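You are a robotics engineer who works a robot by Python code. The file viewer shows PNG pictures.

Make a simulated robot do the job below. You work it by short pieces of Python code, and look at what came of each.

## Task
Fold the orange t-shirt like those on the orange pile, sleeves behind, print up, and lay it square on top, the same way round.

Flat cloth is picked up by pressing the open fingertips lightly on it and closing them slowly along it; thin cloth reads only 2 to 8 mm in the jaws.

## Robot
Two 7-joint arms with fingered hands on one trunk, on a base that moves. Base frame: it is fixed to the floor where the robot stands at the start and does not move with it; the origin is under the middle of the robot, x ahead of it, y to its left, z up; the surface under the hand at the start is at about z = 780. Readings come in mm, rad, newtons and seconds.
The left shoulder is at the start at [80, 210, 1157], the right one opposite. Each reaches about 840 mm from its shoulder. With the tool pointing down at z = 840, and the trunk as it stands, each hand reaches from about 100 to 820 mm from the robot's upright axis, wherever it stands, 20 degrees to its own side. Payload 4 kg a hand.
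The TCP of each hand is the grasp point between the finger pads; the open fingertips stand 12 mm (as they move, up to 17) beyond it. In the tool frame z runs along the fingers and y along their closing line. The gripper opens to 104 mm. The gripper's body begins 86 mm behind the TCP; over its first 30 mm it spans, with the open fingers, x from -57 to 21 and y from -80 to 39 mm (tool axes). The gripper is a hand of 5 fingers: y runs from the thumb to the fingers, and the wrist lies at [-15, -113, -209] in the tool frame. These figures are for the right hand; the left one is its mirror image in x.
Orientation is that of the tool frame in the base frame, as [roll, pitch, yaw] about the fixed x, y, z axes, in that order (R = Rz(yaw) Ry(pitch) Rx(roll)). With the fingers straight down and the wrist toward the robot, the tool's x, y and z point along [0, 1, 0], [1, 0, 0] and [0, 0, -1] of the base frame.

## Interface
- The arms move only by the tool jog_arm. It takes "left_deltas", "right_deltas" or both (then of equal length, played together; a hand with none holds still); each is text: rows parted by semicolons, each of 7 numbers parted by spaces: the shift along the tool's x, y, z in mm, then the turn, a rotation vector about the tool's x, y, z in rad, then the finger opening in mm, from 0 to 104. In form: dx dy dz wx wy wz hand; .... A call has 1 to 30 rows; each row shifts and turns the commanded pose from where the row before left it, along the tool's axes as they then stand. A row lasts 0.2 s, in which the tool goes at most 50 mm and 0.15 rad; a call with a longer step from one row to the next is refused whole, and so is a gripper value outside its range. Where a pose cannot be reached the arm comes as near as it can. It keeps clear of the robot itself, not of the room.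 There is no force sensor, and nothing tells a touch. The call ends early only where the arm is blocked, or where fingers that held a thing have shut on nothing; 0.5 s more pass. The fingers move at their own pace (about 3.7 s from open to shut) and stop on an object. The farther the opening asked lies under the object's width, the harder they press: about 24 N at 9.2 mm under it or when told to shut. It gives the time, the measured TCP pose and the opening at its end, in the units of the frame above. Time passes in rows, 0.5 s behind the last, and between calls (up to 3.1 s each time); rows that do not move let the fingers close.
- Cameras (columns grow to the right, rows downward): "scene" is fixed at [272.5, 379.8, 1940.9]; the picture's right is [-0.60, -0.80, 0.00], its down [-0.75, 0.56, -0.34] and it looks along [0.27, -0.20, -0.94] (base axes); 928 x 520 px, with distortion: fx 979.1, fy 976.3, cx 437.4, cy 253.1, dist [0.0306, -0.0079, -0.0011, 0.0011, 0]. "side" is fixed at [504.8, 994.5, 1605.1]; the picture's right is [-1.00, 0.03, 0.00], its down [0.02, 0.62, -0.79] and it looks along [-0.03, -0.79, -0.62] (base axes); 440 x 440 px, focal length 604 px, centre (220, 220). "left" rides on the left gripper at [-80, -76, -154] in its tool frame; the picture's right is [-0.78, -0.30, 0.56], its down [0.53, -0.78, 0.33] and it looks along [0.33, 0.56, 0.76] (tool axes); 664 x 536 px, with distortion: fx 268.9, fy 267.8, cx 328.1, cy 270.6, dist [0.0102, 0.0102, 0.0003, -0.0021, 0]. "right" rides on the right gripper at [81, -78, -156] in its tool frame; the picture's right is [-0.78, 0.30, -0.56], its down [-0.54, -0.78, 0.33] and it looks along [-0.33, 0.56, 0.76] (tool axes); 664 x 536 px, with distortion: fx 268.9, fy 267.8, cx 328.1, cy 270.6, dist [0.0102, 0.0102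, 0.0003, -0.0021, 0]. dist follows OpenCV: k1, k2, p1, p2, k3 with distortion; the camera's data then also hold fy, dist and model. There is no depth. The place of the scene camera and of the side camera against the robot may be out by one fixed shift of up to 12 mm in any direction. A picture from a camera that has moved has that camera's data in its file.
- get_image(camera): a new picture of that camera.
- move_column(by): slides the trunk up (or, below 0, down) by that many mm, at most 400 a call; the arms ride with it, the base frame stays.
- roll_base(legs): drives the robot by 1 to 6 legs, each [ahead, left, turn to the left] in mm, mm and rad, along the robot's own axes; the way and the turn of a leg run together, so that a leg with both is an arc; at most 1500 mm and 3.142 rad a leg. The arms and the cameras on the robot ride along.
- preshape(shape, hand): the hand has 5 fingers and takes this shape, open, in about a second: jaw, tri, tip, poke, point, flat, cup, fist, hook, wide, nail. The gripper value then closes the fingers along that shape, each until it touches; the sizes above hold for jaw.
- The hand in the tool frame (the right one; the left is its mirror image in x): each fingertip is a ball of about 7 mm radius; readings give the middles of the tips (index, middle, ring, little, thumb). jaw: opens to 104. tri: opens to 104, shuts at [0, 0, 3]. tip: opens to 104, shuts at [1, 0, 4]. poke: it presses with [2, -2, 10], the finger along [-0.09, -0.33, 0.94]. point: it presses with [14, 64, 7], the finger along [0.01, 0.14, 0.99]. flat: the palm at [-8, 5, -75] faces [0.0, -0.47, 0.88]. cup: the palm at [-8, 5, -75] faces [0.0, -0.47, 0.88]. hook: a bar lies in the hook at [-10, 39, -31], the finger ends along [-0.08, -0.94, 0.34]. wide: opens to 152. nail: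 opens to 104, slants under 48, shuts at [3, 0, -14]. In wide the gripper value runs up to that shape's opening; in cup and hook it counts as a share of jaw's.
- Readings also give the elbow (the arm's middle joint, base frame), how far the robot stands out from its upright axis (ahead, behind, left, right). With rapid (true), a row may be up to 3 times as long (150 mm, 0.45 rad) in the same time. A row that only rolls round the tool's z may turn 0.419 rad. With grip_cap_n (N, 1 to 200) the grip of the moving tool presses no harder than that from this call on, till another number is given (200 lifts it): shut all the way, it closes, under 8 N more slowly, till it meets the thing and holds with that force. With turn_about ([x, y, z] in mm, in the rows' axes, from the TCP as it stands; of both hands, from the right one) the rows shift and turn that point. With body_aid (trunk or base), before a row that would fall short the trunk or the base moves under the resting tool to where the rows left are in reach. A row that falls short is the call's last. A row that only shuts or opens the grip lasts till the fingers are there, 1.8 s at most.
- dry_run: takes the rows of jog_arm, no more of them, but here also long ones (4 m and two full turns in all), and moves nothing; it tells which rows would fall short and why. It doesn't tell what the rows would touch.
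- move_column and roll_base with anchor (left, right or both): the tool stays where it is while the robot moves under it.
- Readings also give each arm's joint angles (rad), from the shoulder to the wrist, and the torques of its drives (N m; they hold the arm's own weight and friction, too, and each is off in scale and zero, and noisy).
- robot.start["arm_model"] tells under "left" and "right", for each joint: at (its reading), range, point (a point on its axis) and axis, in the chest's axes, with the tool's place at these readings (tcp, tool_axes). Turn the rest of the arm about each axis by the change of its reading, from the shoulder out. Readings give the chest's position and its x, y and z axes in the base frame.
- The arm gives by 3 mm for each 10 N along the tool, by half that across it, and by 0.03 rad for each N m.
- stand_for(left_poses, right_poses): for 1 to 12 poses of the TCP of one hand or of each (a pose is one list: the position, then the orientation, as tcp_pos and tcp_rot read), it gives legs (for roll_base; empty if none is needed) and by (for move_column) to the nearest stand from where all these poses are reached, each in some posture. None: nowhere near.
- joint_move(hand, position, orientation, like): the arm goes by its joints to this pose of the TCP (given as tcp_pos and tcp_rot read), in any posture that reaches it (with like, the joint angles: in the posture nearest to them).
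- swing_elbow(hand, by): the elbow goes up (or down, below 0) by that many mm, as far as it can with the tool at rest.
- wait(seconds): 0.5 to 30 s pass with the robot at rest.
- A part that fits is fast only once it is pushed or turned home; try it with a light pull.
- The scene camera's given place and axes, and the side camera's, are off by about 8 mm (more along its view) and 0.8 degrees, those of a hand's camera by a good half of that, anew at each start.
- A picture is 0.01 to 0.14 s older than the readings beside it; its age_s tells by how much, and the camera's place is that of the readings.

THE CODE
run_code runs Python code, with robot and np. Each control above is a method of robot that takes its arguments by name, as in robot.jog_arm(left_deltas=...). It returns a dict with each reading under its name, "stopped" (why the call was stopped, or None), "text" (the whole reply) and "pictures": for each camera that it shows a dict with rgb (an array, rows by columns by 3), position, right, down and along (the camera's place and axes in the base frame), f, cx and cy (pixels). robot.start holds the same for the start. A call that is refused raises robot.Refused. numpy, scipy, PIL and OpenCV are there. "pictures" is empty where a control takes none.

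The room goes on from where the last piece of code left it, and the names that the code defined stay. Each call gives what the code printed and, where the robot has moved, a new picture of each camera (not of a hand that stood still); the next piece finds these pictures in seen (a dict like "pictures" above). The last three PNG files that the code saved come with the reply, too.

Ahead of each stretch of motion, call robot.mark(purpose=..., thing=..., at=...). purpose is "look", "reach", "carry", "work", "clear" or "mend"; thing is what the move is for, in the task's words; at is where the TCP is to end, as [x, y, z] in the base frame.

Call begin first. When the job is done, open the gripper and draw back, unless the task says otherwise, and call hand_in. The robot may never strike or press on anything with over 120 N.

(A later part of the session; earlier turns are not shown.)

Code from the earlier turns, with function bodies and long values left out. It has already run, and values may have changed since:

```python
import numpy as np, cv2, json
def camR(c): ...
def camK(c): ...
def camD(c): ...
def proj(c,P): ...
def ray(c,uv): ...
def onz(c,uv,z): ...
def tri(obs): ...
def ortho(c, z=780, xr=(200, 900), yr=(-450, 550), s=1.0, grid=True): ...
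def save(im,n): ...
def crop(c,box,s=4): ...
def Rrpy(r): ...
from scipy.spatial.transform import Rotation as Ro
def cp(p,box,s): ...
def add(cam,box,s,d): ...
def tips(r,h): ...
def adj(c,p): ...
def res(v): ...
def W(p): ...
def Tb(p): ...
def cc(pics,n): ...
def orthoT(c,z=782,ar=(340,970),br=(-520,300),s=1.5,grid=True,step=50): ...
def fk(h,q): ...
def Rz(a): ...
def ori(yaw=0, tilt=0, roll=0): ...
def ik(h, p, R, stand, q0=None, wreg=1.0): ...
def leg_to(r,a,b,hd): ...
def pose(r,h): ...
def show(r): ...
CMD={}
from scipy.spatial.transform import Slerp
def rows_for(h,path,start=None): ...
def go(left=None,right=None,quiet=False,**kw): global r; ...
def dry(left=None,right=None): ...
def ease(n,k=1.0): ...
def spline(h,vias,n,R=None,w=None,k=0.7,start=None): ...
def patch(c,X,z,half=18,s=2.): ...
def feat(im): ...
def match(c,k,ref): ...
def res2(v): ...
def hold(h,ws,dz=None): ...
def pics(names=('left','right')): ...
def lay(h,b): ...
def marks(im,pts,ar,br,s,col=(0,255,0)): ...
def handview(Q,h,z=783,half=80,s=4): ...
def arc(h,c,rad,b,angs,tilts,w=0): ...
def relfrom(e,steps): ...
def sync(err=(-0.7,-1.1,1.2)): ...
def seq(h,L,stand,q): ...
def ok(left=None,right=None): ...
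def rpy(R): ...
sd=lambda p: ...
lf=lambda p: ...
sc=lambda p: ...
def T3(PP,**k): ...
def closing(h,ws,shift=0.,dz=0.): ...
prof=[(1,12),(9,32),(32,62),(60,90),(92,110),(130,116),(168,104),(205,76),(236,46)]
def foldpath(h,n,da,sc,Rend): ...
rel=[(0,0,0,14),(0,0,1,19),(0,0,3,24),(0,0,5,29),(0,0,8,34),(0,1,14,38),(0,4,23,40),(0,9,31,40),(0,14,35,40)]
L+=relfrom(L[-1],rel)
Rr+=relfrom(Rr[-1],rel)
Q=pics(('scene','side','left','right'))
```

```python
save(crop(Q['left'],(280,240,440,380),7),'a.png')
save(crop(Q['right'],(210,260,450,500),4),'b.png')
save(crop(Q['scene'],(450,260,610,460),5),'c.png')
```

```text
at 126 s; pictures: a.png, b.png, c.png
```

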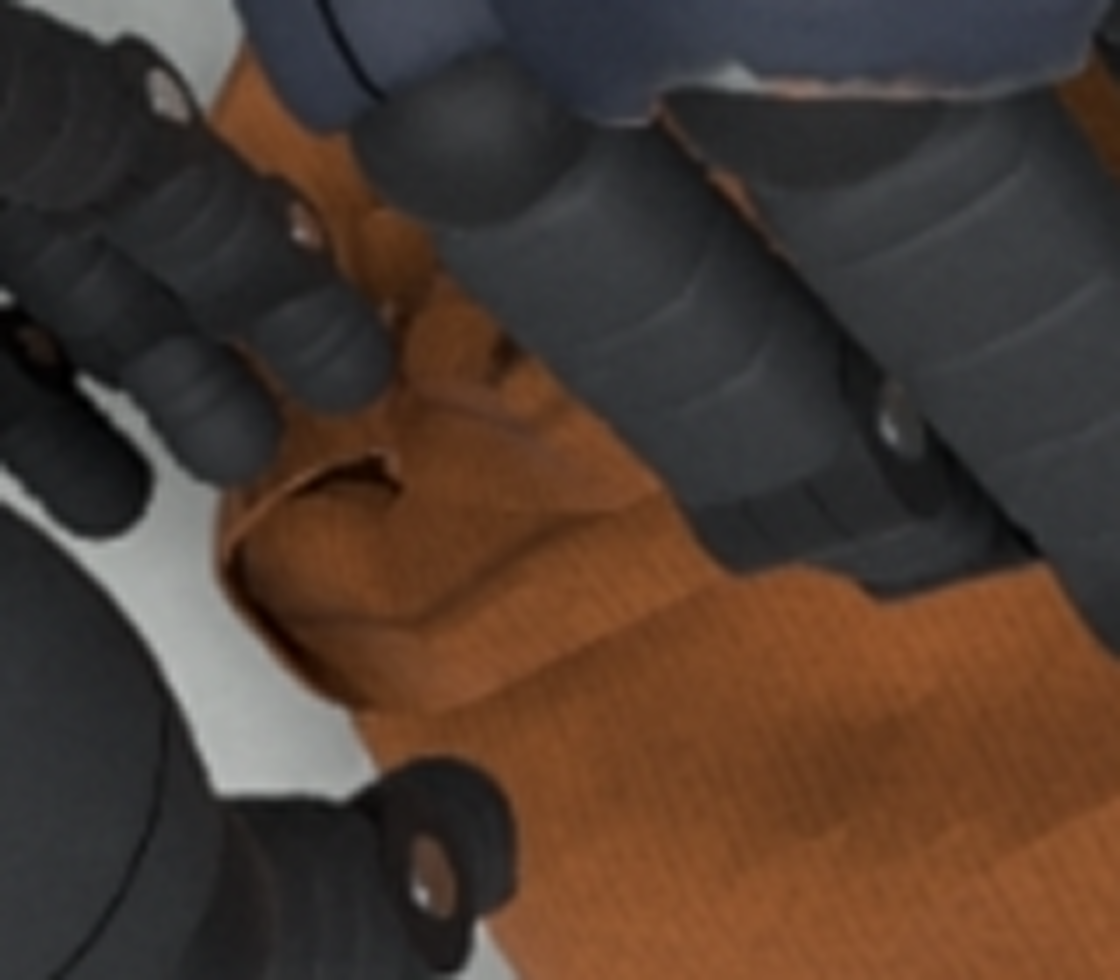

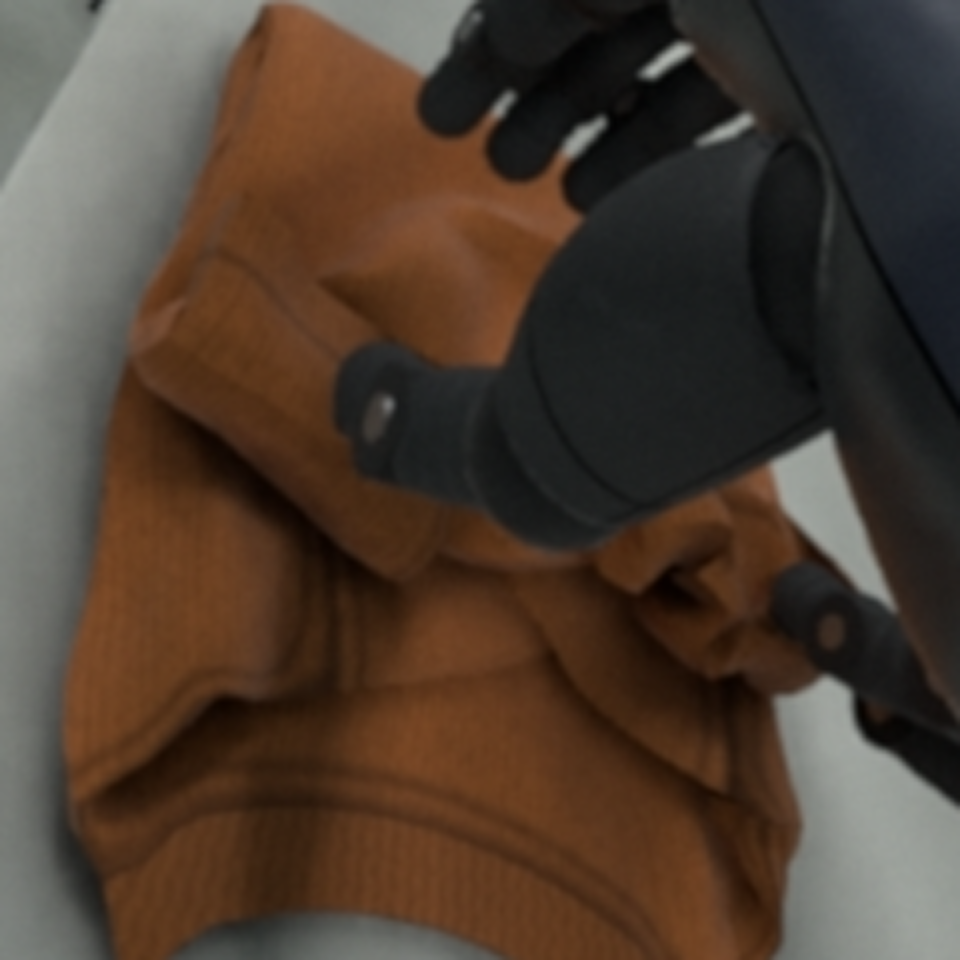

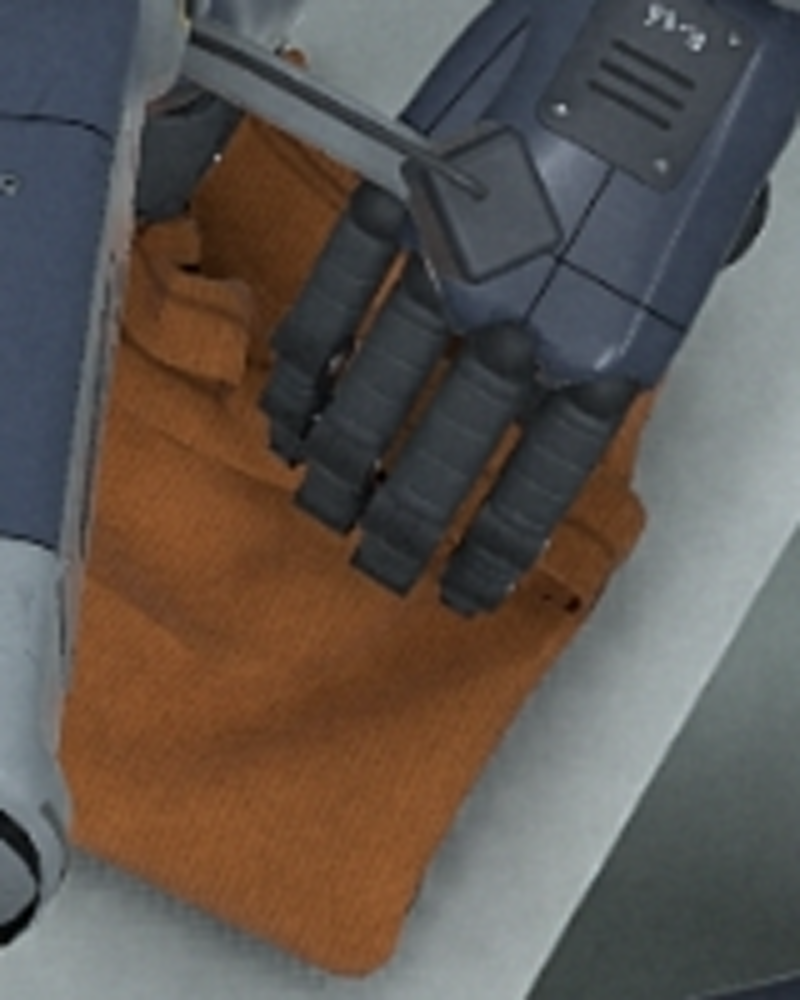

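```python
T3(Q,nearhem=[('right',(263.8,323.8)),('scene',(565,381)),('side',(259,264))],
 farhem=[('left',(337,341.7)),('side',(188,287.5))],
 nearapex=[('right',(246,347)),('scene',(578,362)),('side',(264.5,258))],
 flapcorner=[('scene',(497.5,336.5)),('side',(219,273))],
 nearfold=[('left',(602,346)),('scene',(524,454)),('side',(287,299))],farfold=[('left',(394,438)),('side',(209,331))])
# height of the hem's free edge: intersect the rays of one camera with the plane through the edge in another
def edge_h(c1,pts1,c2,pts2):
    out=[]
    for uv in pts1:
        best=None
        for z in np.arange(782,825,0.25):
            p=onz(cc(Q,c1),uv,z);q=proj(cc(Q,c2),np.array([p]))[0]
            a,b=np.array(pts2[0],float),np.array(pts2[1],float);n=np.array([-(b-a)[1],(b-a)[0]]);n/=np.linalg.norm(n)
            d=abs((q-a)@n)
            if best is None or d<best[0]: best=(d,Tb(p).round(1))
        out.append(best)
    return out
print(edge_h('scene',[(450+130/5,260+420/5),(450+200/5,260+455/5),(450+280/5,260+485/5)],'side',[(150+330/6,210+452/6),(150+480/6,210+418/6)]))
print(edge_h('left',[(280+500/7,240+690/7),(280+600/7,240+640/7),(280+700/7,240+590/7)],'side',[(150+250/6,210+464/6),(150+400/6,210+437/6)]))
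```

```text
nearhem [403. -37. 806.] [2.7, 4.0, 5.9]
farhem [560. -25. 810.] [3.3, 3.3]
nearapex [394. -59. 804.] [2.1, 7.2, 8.1]
flapcorner [494. -40. 810.] [0.0, 0.0]
nearfold [398.  61. 797.] [1.3, 1.0, 1.9]
farfold [562.  73. 794.] [0.0, 0.0]
[(np.float64(0.023913372513616693), array([[510.6, -19.1, 809. ]])), (np.float64(0.03330459058188584), array([[492.5, -21.6, 805. ]])), (np.float64(0.01030682929977722), array([[473.2, -27.1, 797.5]]))]
[(np.float64(0.03625487399274219), array([[542.1, -19.4, 813.2]])), (np.float64(0.03668817203287533), array([[528.2, -18.8, 811.8]])), (np.float64(0.05264359048312439), array([[514.7, -18.2, 810.5]]))]
at 126 s; pictures: none, as the robot has not moved
```

```python
def twotip(h,a,pb,pz,mb,mz):
    # pb,pz: tip centre on the +b side; mb,mz: on the -b side
    span=np.hypot(pb-mb,mz-pz);w=min(span-15.5,104)
    t=np.degrees(np.arctan2(mz-pz,pb-mb))   # >0: tips toward -b
    f=np.array([0,span/2-0.4,4.2]);th=np.array([0,-span/2-0.4,2.6])
    d=np.degrees(np.arctan2(1.6,span))
    if h=='left': R=ori(-90,t+d);anchor=th
    else: R=ori(90,-t+d);anchor=f
    p=np.array([a,pb,pz])-R@anchor
    return (p,R,float(w))
def stroke(h,a,pb,mb0):
    pts=[]
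    n=18
    for i in range(n+1):
        u=i/n
        mb=mb0-(119-(pb-mb0))*u
        mz=np.interp(u,[0,0.55,0.8,1],[805.5,805,802,800])
        pts.append(twotip(h,a,pb,796,mb,mz))
    return pts
SL=stroke('left',536,6,-25);SR=stroke('right',429,-7,-38)
for S,h in((SL,'left'),(SR,'right')):
    for e in (S[0],S[9],S[-1]):
        w=e[2];print(h,e[0].round(1),round(w,1),(e[0]+e[1]@np.array([0,(w+15)/2,4.2])).round(1),(e[0]+e[1]@np.array([0,-(w+16)/2,2.6])).round(1))
def appr(h,e):
    P=spline(h,[e[0]+np.array([0,-6,30]),e[0]+np.array([0,0,12]),e[0]],9,k=0.7)
    sl=Slerp([0,1],Ro.from_matrix([CMD[h][1],e[1]]))
    u=np.clip(np.arange(1,10)/7,0,1)
    return [(p[0],sl(x).as_matrix(),float(max(e[2],CMD[h][2]-5*(i+1)))) for i,(p,x) in enumerate(zip(P,u))]
L=appr('left',SL[0])+SL[1:12];Rr=appr('right',SR[0])+SR[1:12]
print(ok(L+SL[12:],Rr+SR[12:]))
```

```text
left [536.   -8.7 804.1] 16.9 [536.  -25.2 805.6] [536.    5.9 796.1]
left [536.  -31.4 803.9] 60.0 [536.  -69.2 805.1] [536.    5.9 796. ]
left [536.  -53.7 801.4] 103.6 [ 536.  -113.2  800. ] [536.    5.9 796. ]
right [429.  -21.3 804. ] 16.9 [429.   -6.9 796. ] [429.  -37.9 805.5]
right [429.  -43.8 803.9] 60.0 [429.   -6.9 796. ] [429.  -81.9 805. ]
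right [429.  -66.  801.4] 103.6 [429.   -6.9 796. ] [ 429.  -125.9  800. ]
True
at 126 s; pictures: scene, side
```

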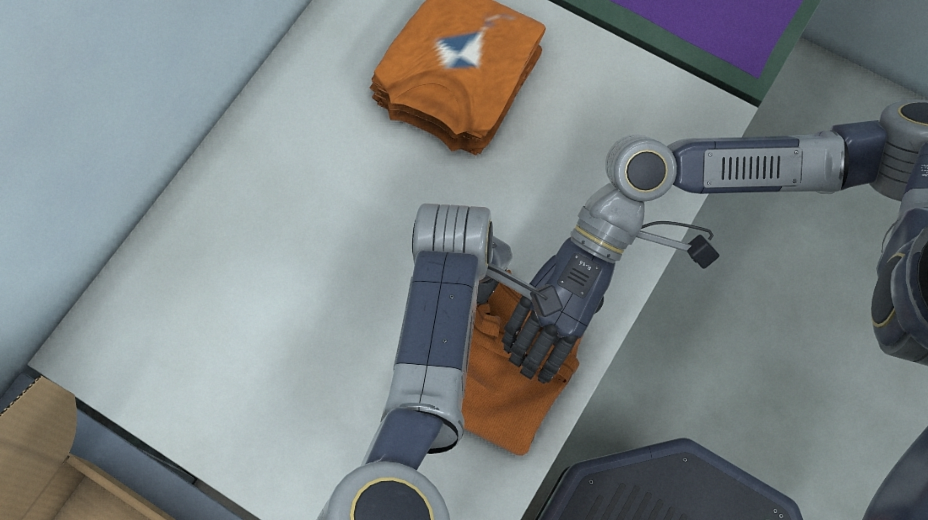

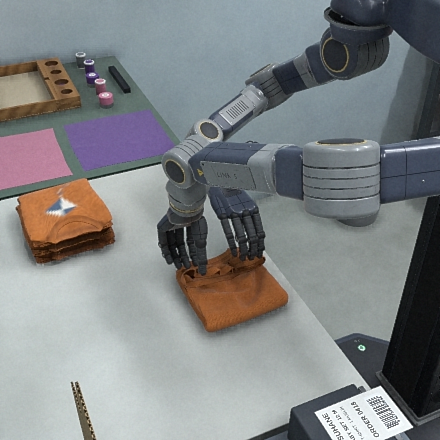

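```python
robot.mark(purpose='work',thing='orange t-shirt (smooth the hem out)',at=W(SL[-1][0]).tolist())
L=appr('left',SL[0]);Rr=appr('right',SR[0])
if ok(L,Rr): go(L,Rr)
Q=pics(('scene','side','left','right'))
save(crop(Q['left'],(240,220,520,440),4),'a.png')
save(crop(Q['right'],(210,240,470,500),4),'b.png')
save(crop(Q['side'],(150,210,310,350),6),'c.png')
```

```text
t 128.8 stopped None base [74.4 42. ] -0.1 chest z 1156.1
left [534.5  -9.3 805.3] w 17.0  err [-1.5 -0.6  1.2] [-0.1 -0.3 -0.2] elbow [ 378.  409. 1029.]
   q [0.543, 1.124, -1.737, 1.346, 2.114, -0.698, -1.246] tau [-0.42, 8.41, 5.55, 1.92, 0.5, 0.24, 0.03]
   tips [[-5.5, 14.8, 3.1], [10.5, 14.8, 2.8], [28.2, 9.6, 0.3], [42.3, 13.8, -12.6], [-0.6, -10.8, 1.8]] z [807.4 807.8 808.4 822.1 799.9]
right [429.  -21.4 804.4] w 15.4  err [ 0.  -0.1  0.4] [0.  0.1 0.1] elbow [ 364. -368. 1073.]
   q [0.693, 1.272, -1.829, 1.871, 1.349, -1.051, -0.377] tau [0.9, 7.82, 2.63, 1.74, 0.24, 0.14, 0.12]
   tips [[6.1, 12.1, 2.4], [-10.8, 12.2, 3.2], [-27.7, 8.2, 1.2], [-42.8, 10.5, -12.1], [1.1, -13.5, 2.2]] z [799.1 798.3 801.2 813.5 805.6]
at 131 s; pictures: scene, right, left, side, a.png, b.png, c.png
```

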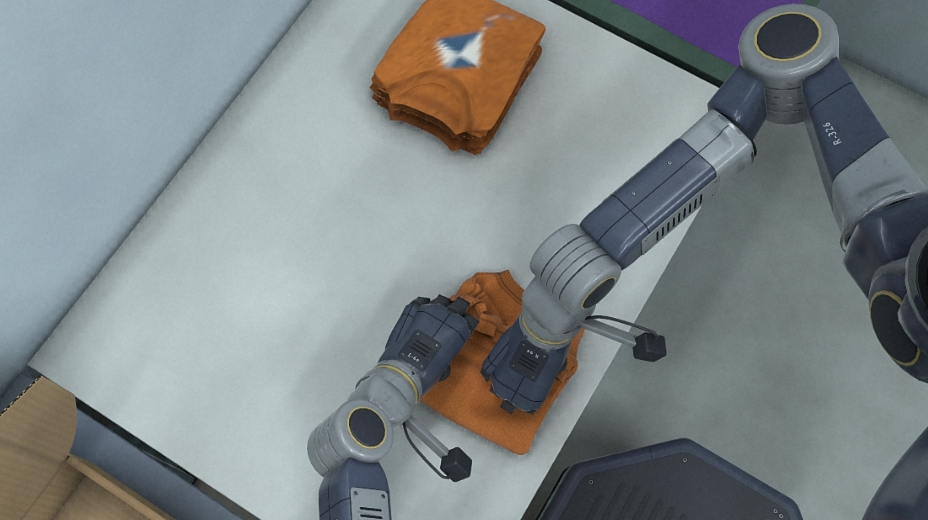

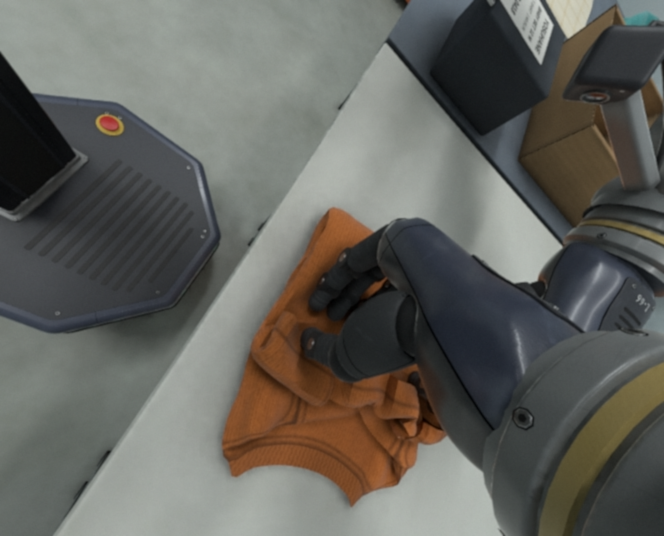

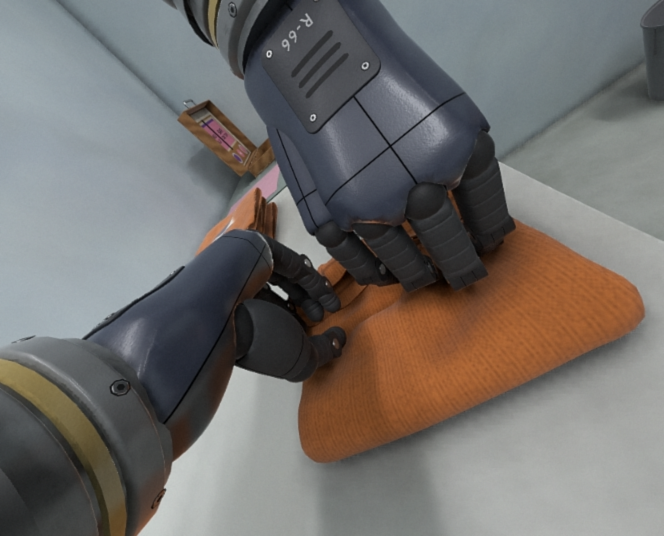

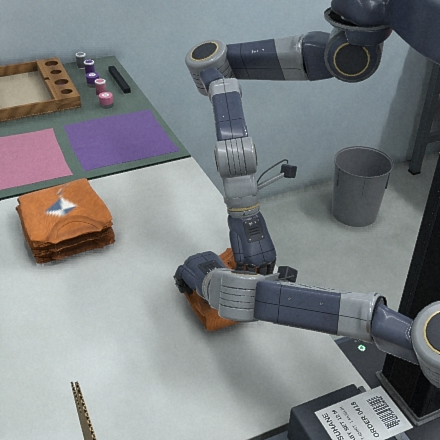

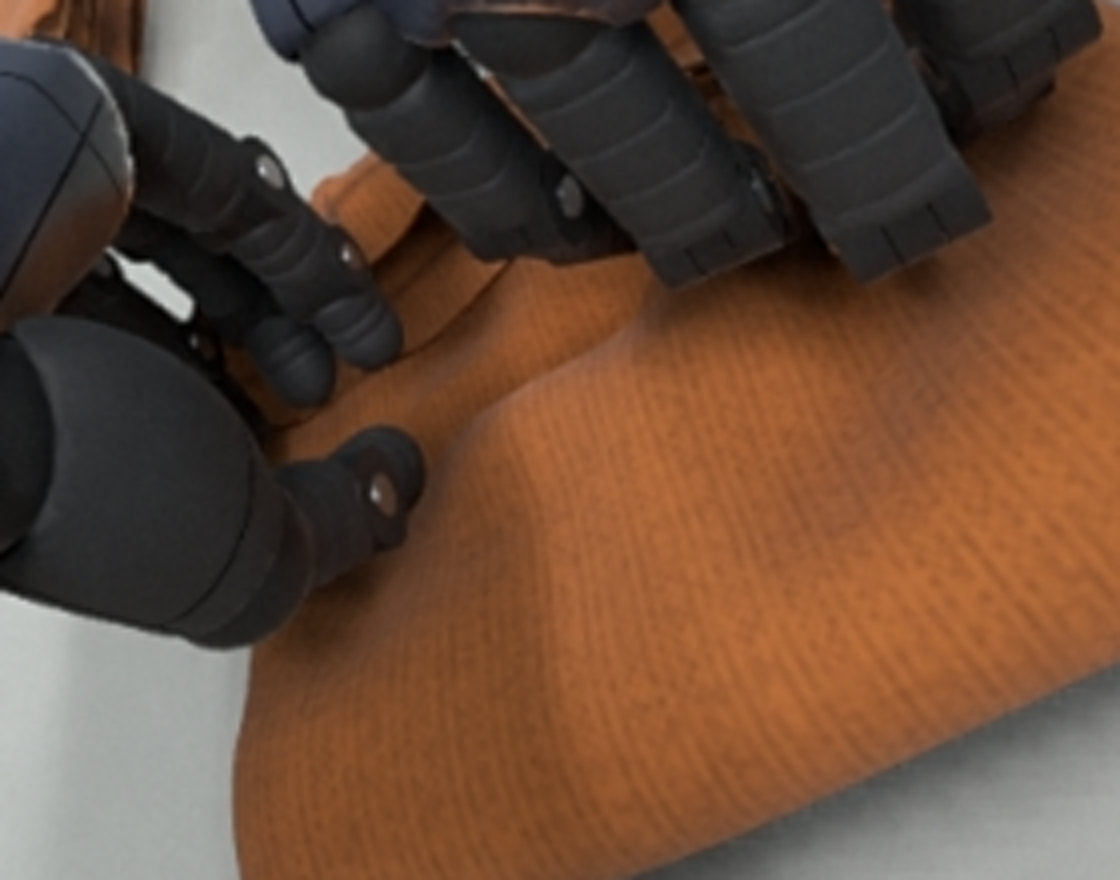

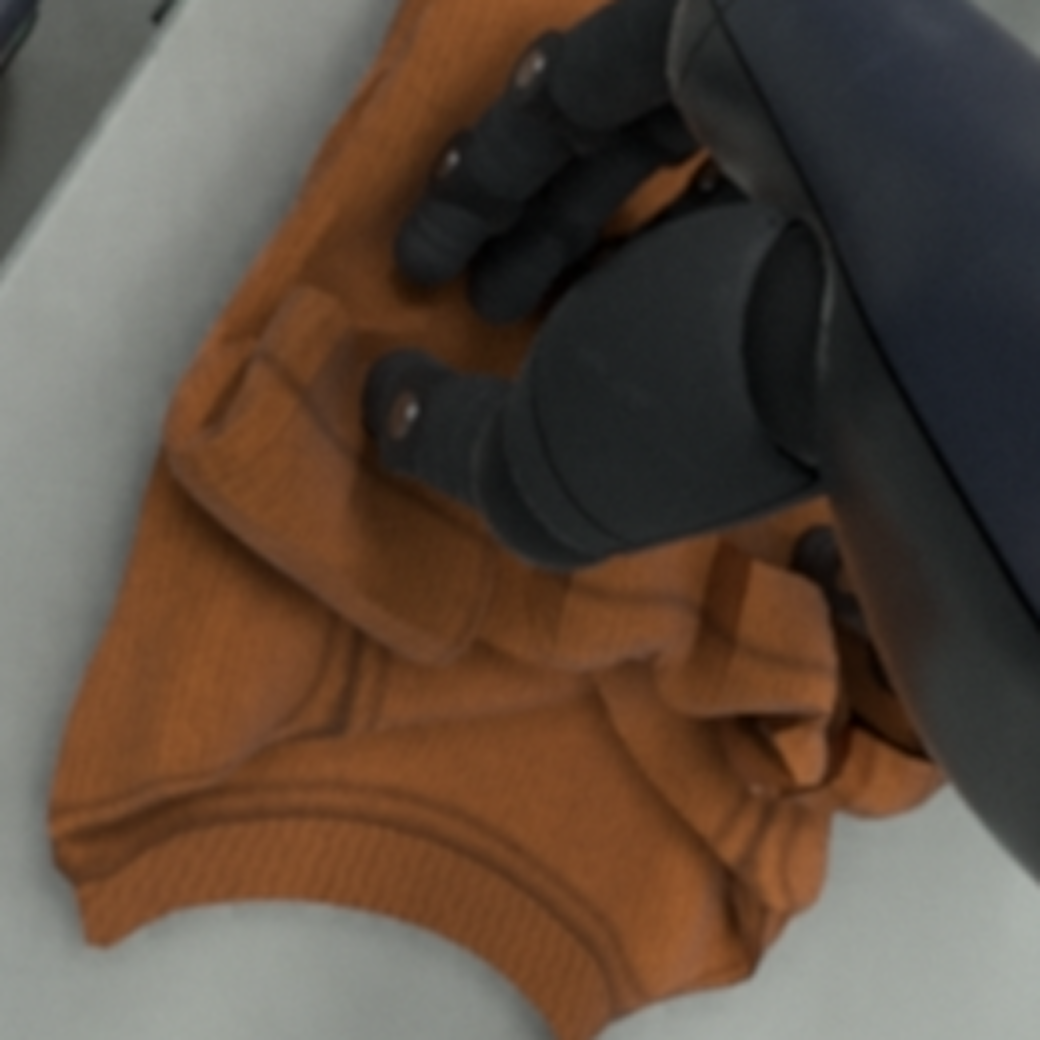

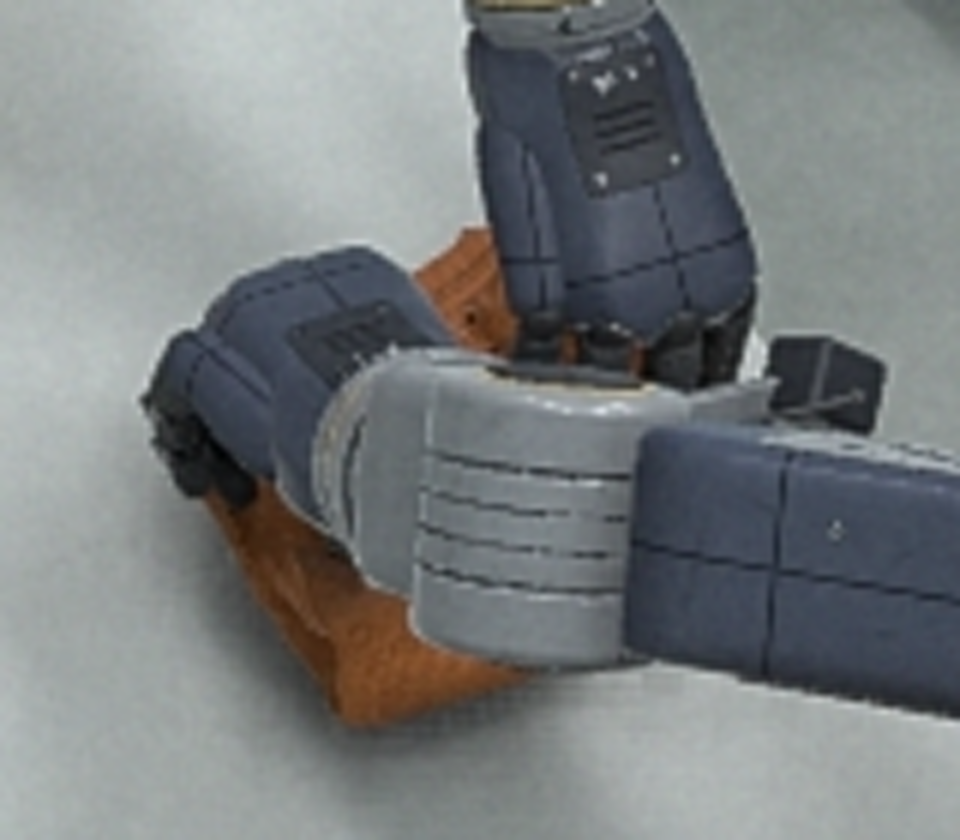

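```python
def stroke(h,a,pb,mb0,dz):
    pts=[];n=18
    for i in range(n+1):
        u=i/n
        mb=mb0-(119-(pb-mb0))*u
        mz=np.interp(u,[0,0.15,0.55,0.8,1],[802.5,803,803.5,801.5,799.5])
        pts.append(twotip(h,a,pb,794.5+dz,mb,mz+dz))
    return pts
SL=stroke('left',536,5,-26,-0.8);SR=stroke('right',429,-7,-38,0)
L=SL[0:11];Rr=SR[0:11]
if ok(L,Rr): go(L,Rr)
Q=pics(('scene','side','left','right'))
save(crop(Q['left'],(240,220,520,440),4),'a.png')
save(crop(Q['right'],(210,240,470,500),4),'b.png')
save(crop(Q['scene'],(400,250,610,460),5),'c.png')
```

```text
t 133.3 stopped None base [74.4 42.1] 0.1 chest z 1156.6
left [534.9 -36.3 804.9] w 67.2  err [-1.1 -1.4  3.3] [ 0.3 -0.2  0.1] elbow [ 427.  362. 1093.]
   q [0.323, 1.337, -1.857, 1.326, 2.011, -0.627, -0.894] tau [-0.14, 8.2, 4.38, 0.76, 0.16, 0.43, -0.02]
   tips [[-4.9, 36.8, 3.8], [11.1, 38.0, 3.8], [27.5, 35.3, -0.6], [43.0, 36.6, -11.9], [0.5, -44.9, 3.1]] z [805.7 805.9 810.  821.5 796.2]
right [429.2 -45.8 804. ] w 68.9  err [0.2 0.4 1.7] [ 0.4 -0.  -0.2] elbow [ 309. -407. 1059.]
   q [0.93, 1.22, -1.864, 1.894, 1.468, -0.949, -0.646] tau [0.4, 6.95, 1.75, 1.87, 0.16, -0.08, 0.14]
   tips [[6.2, 43.9, 3.7], [-10.7, 43.9, 3.6], [-26.9, 43.3, -0.5], [-42.6, 41.0, -11.8], [0.2, -39.8, 4.1]] z [796.6 796.7 800.8 812.3 803.3]
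at 135 s; pictures: scene, right, left, side, a.png, b.png, c.png
```

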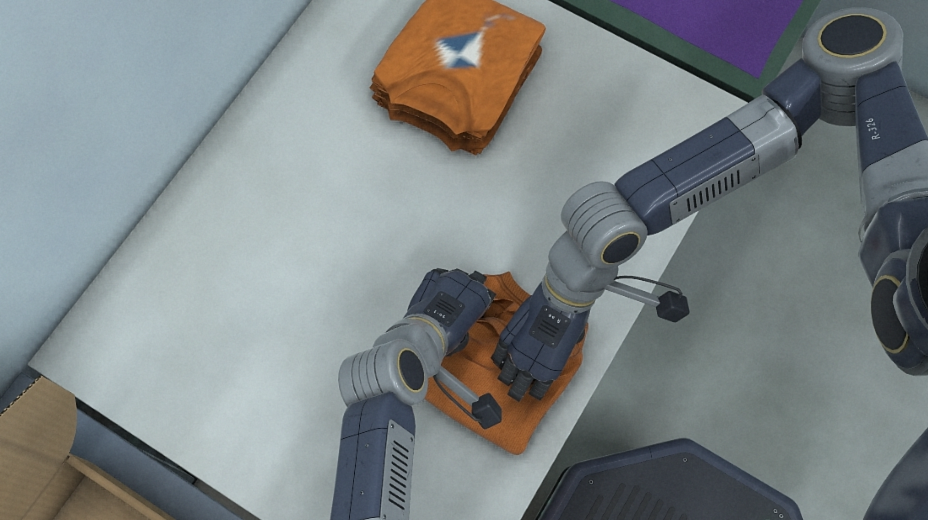

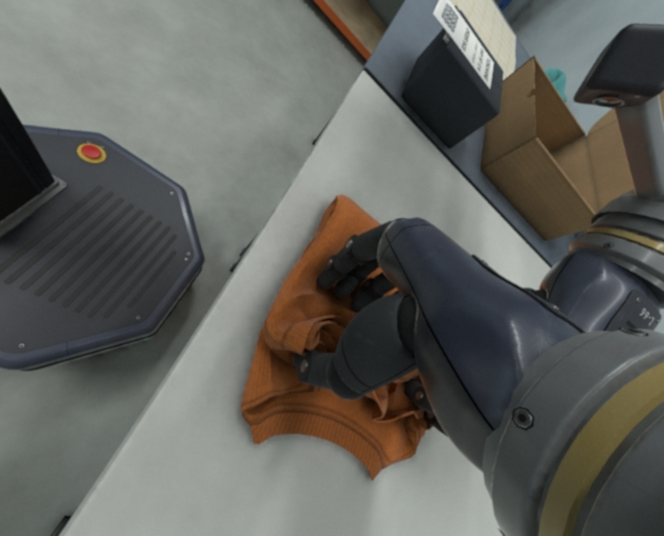

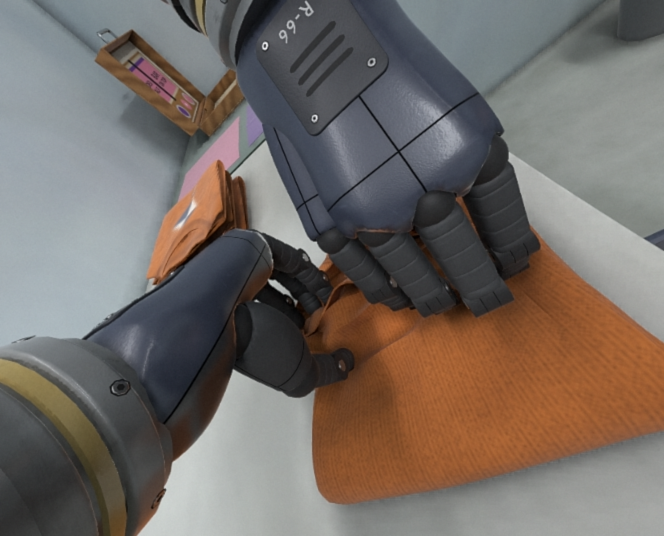

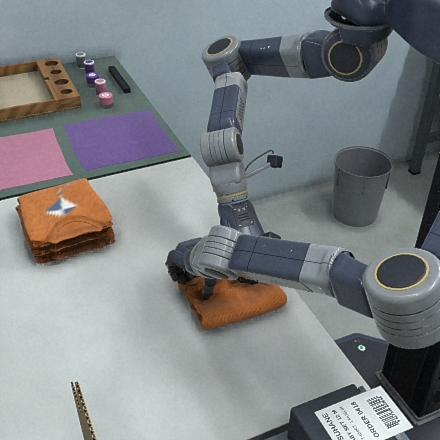

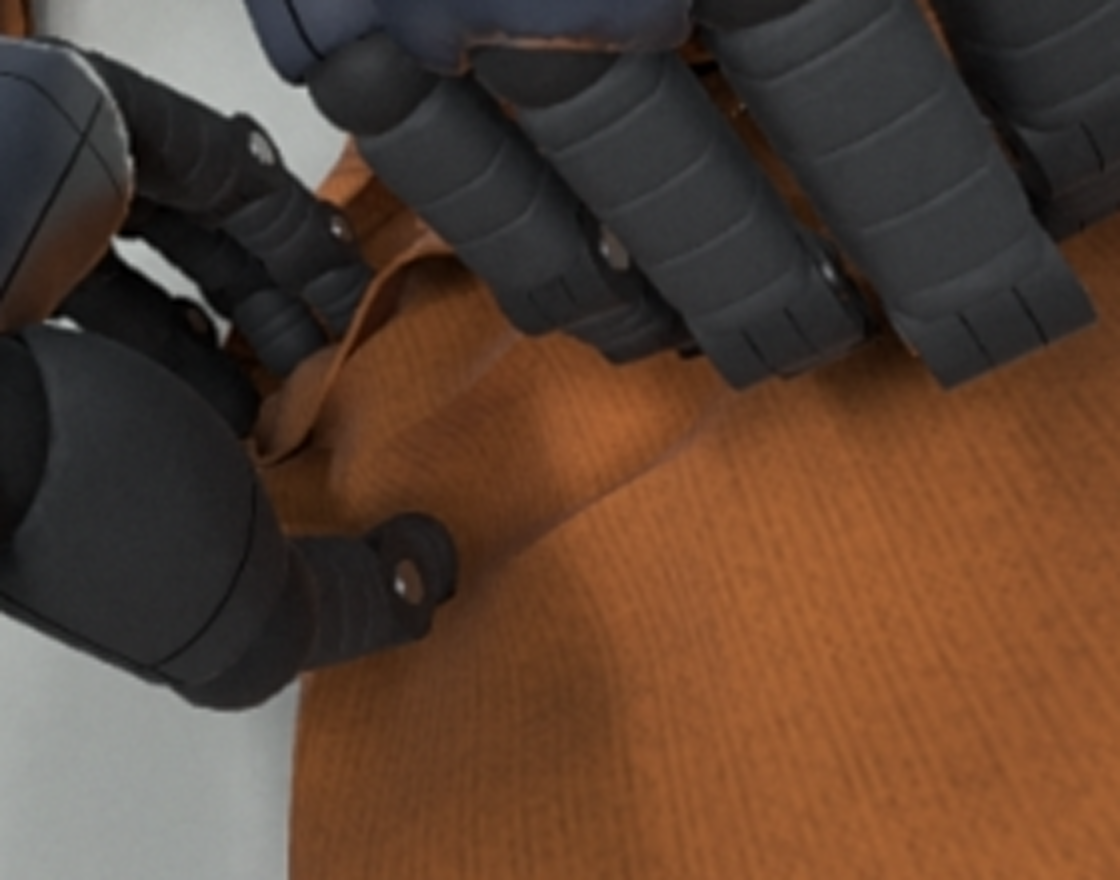

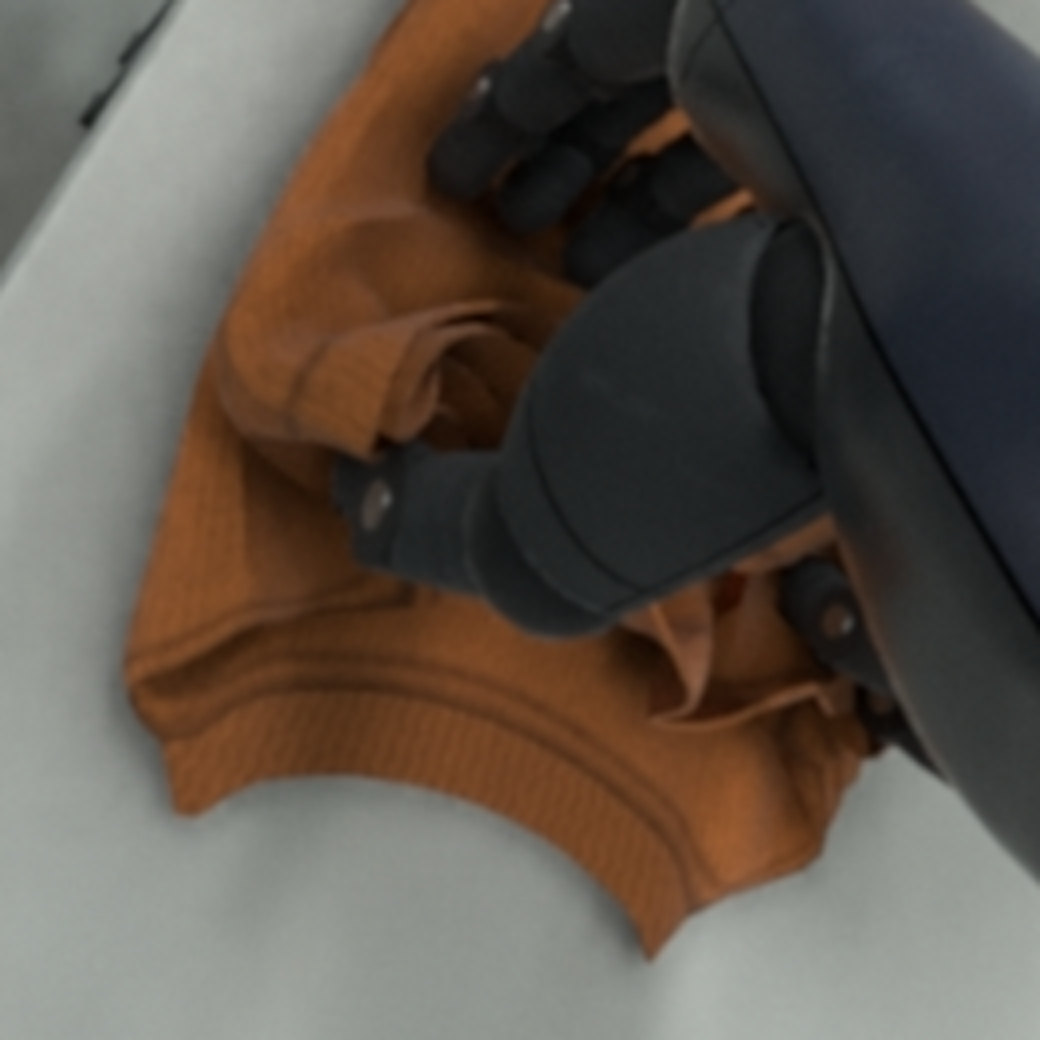

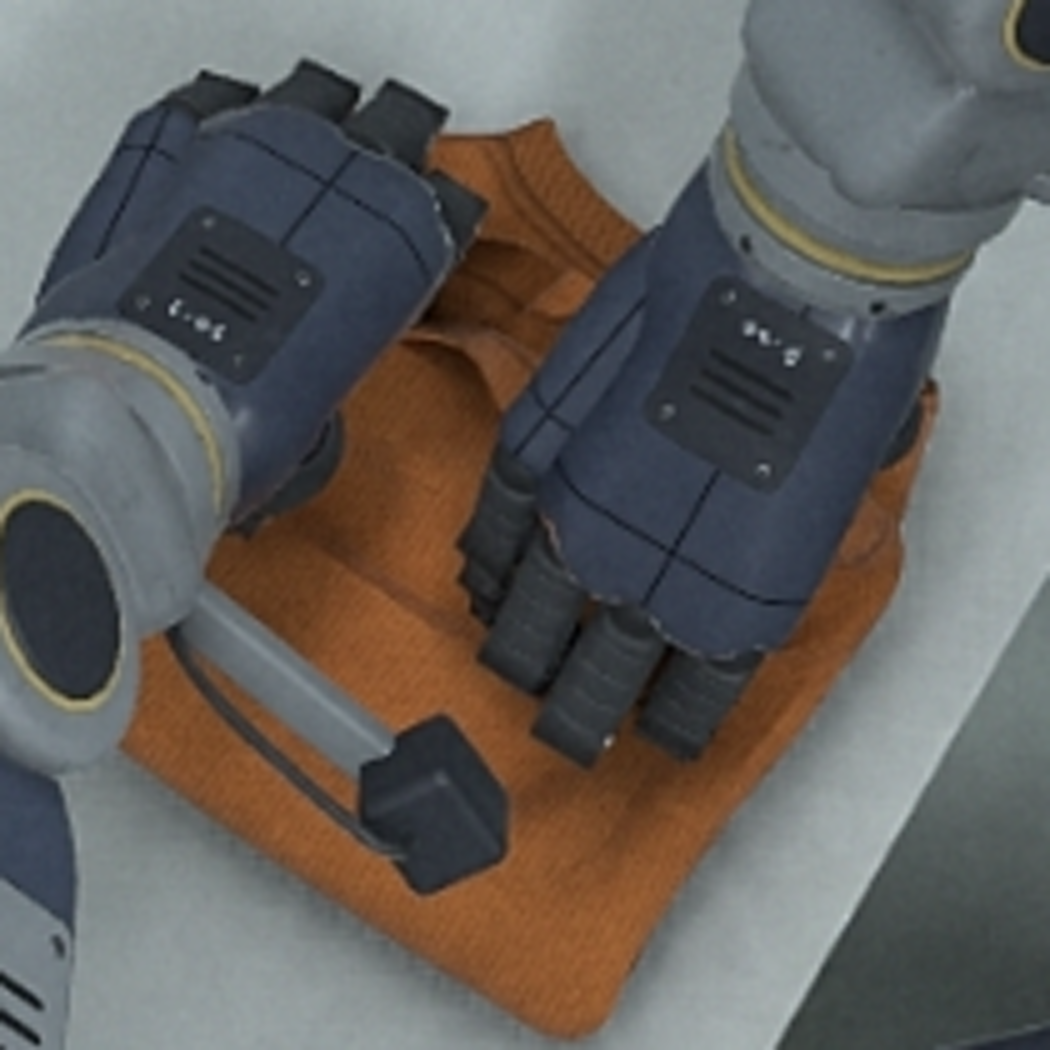

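```python
def stroke2(h,a,pb,mb0,dz,dm):
    pts=[];n=18
    for i in range(11,n+1):
        u=i/n
        mb=mb0-(119-(pb-mb0))*u
        mz=np.interp(u,[0.55,0.7,0.85,1],[803.5,801+dm,799.5+dm,798.5+dm])
        pts.append(twotip(h,a,pb,794.5+dz,mb,mz+dz))
    return pts
L=stroke2('left',536,5,-26,-0.8,-1);Rr=stroke2('right',429,-7,-38,0,0)
if ok(L,Rr): go(L,Rr)
Q=pics(('scene','side','left','right'))
save(crop(Q['left'],(240,220,520,440),4),'a.png')
save(crop(Q['right'],(210,240,470,500),4),'b.png')
save(crop(Q['scene'],(400,250,610,460),5),'c.png')
```

```text
t 137.9 stopped None base [74.4 42.1] -0.1 chest z 1156.7
left [534.4 -56.9 799.9] w 93.6  err [-1.6 -2.1  1.3] [ 0.1 -0.1  0. ] elbow [ 442.  327. 1110.]
   q [0.194, 1.391, -1.894, 1.269, 1.962, -0.634, -0.754] tau [-1.25, 8.86, 5.28, 0.73, 0.45, 0.44, 0.05]
   tips [[-6.8, 58.9, 2.9], [10.2, 57.4, 4.1], [27.9, 58.4, 1.3], [42.6, 57.2, -19.4], [-3.4, -57.0, 0.7]] z [799.1 797.9 800.8 821.5 797.1]
right [428.7 -66.8 801.1] w 103.9  err [-0.3 -0.8  1.2] [0.3 0.3 0.2] elbow [ 275. -423. 1050.]
   q [1.059, 1.185, -1.874, 1.876, 1.569, -0.953, -0.843] tau [0.72, 7.37, 2.42, 1.79, 0.18, 0.01, 0.1]
   tips [[6.6, 58.9, 2.6], [-10.7, 60.7, 4.8], [-26.8, 58.9, 0.1], [-42.8, 56.7, -18.5], [0.1, -59.2, 1.7]] z [797.6 795.3 799.9 818.5 800.3]
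at 140 s; pictures: scene, right, left, side, a.png, b.png, c.png
```

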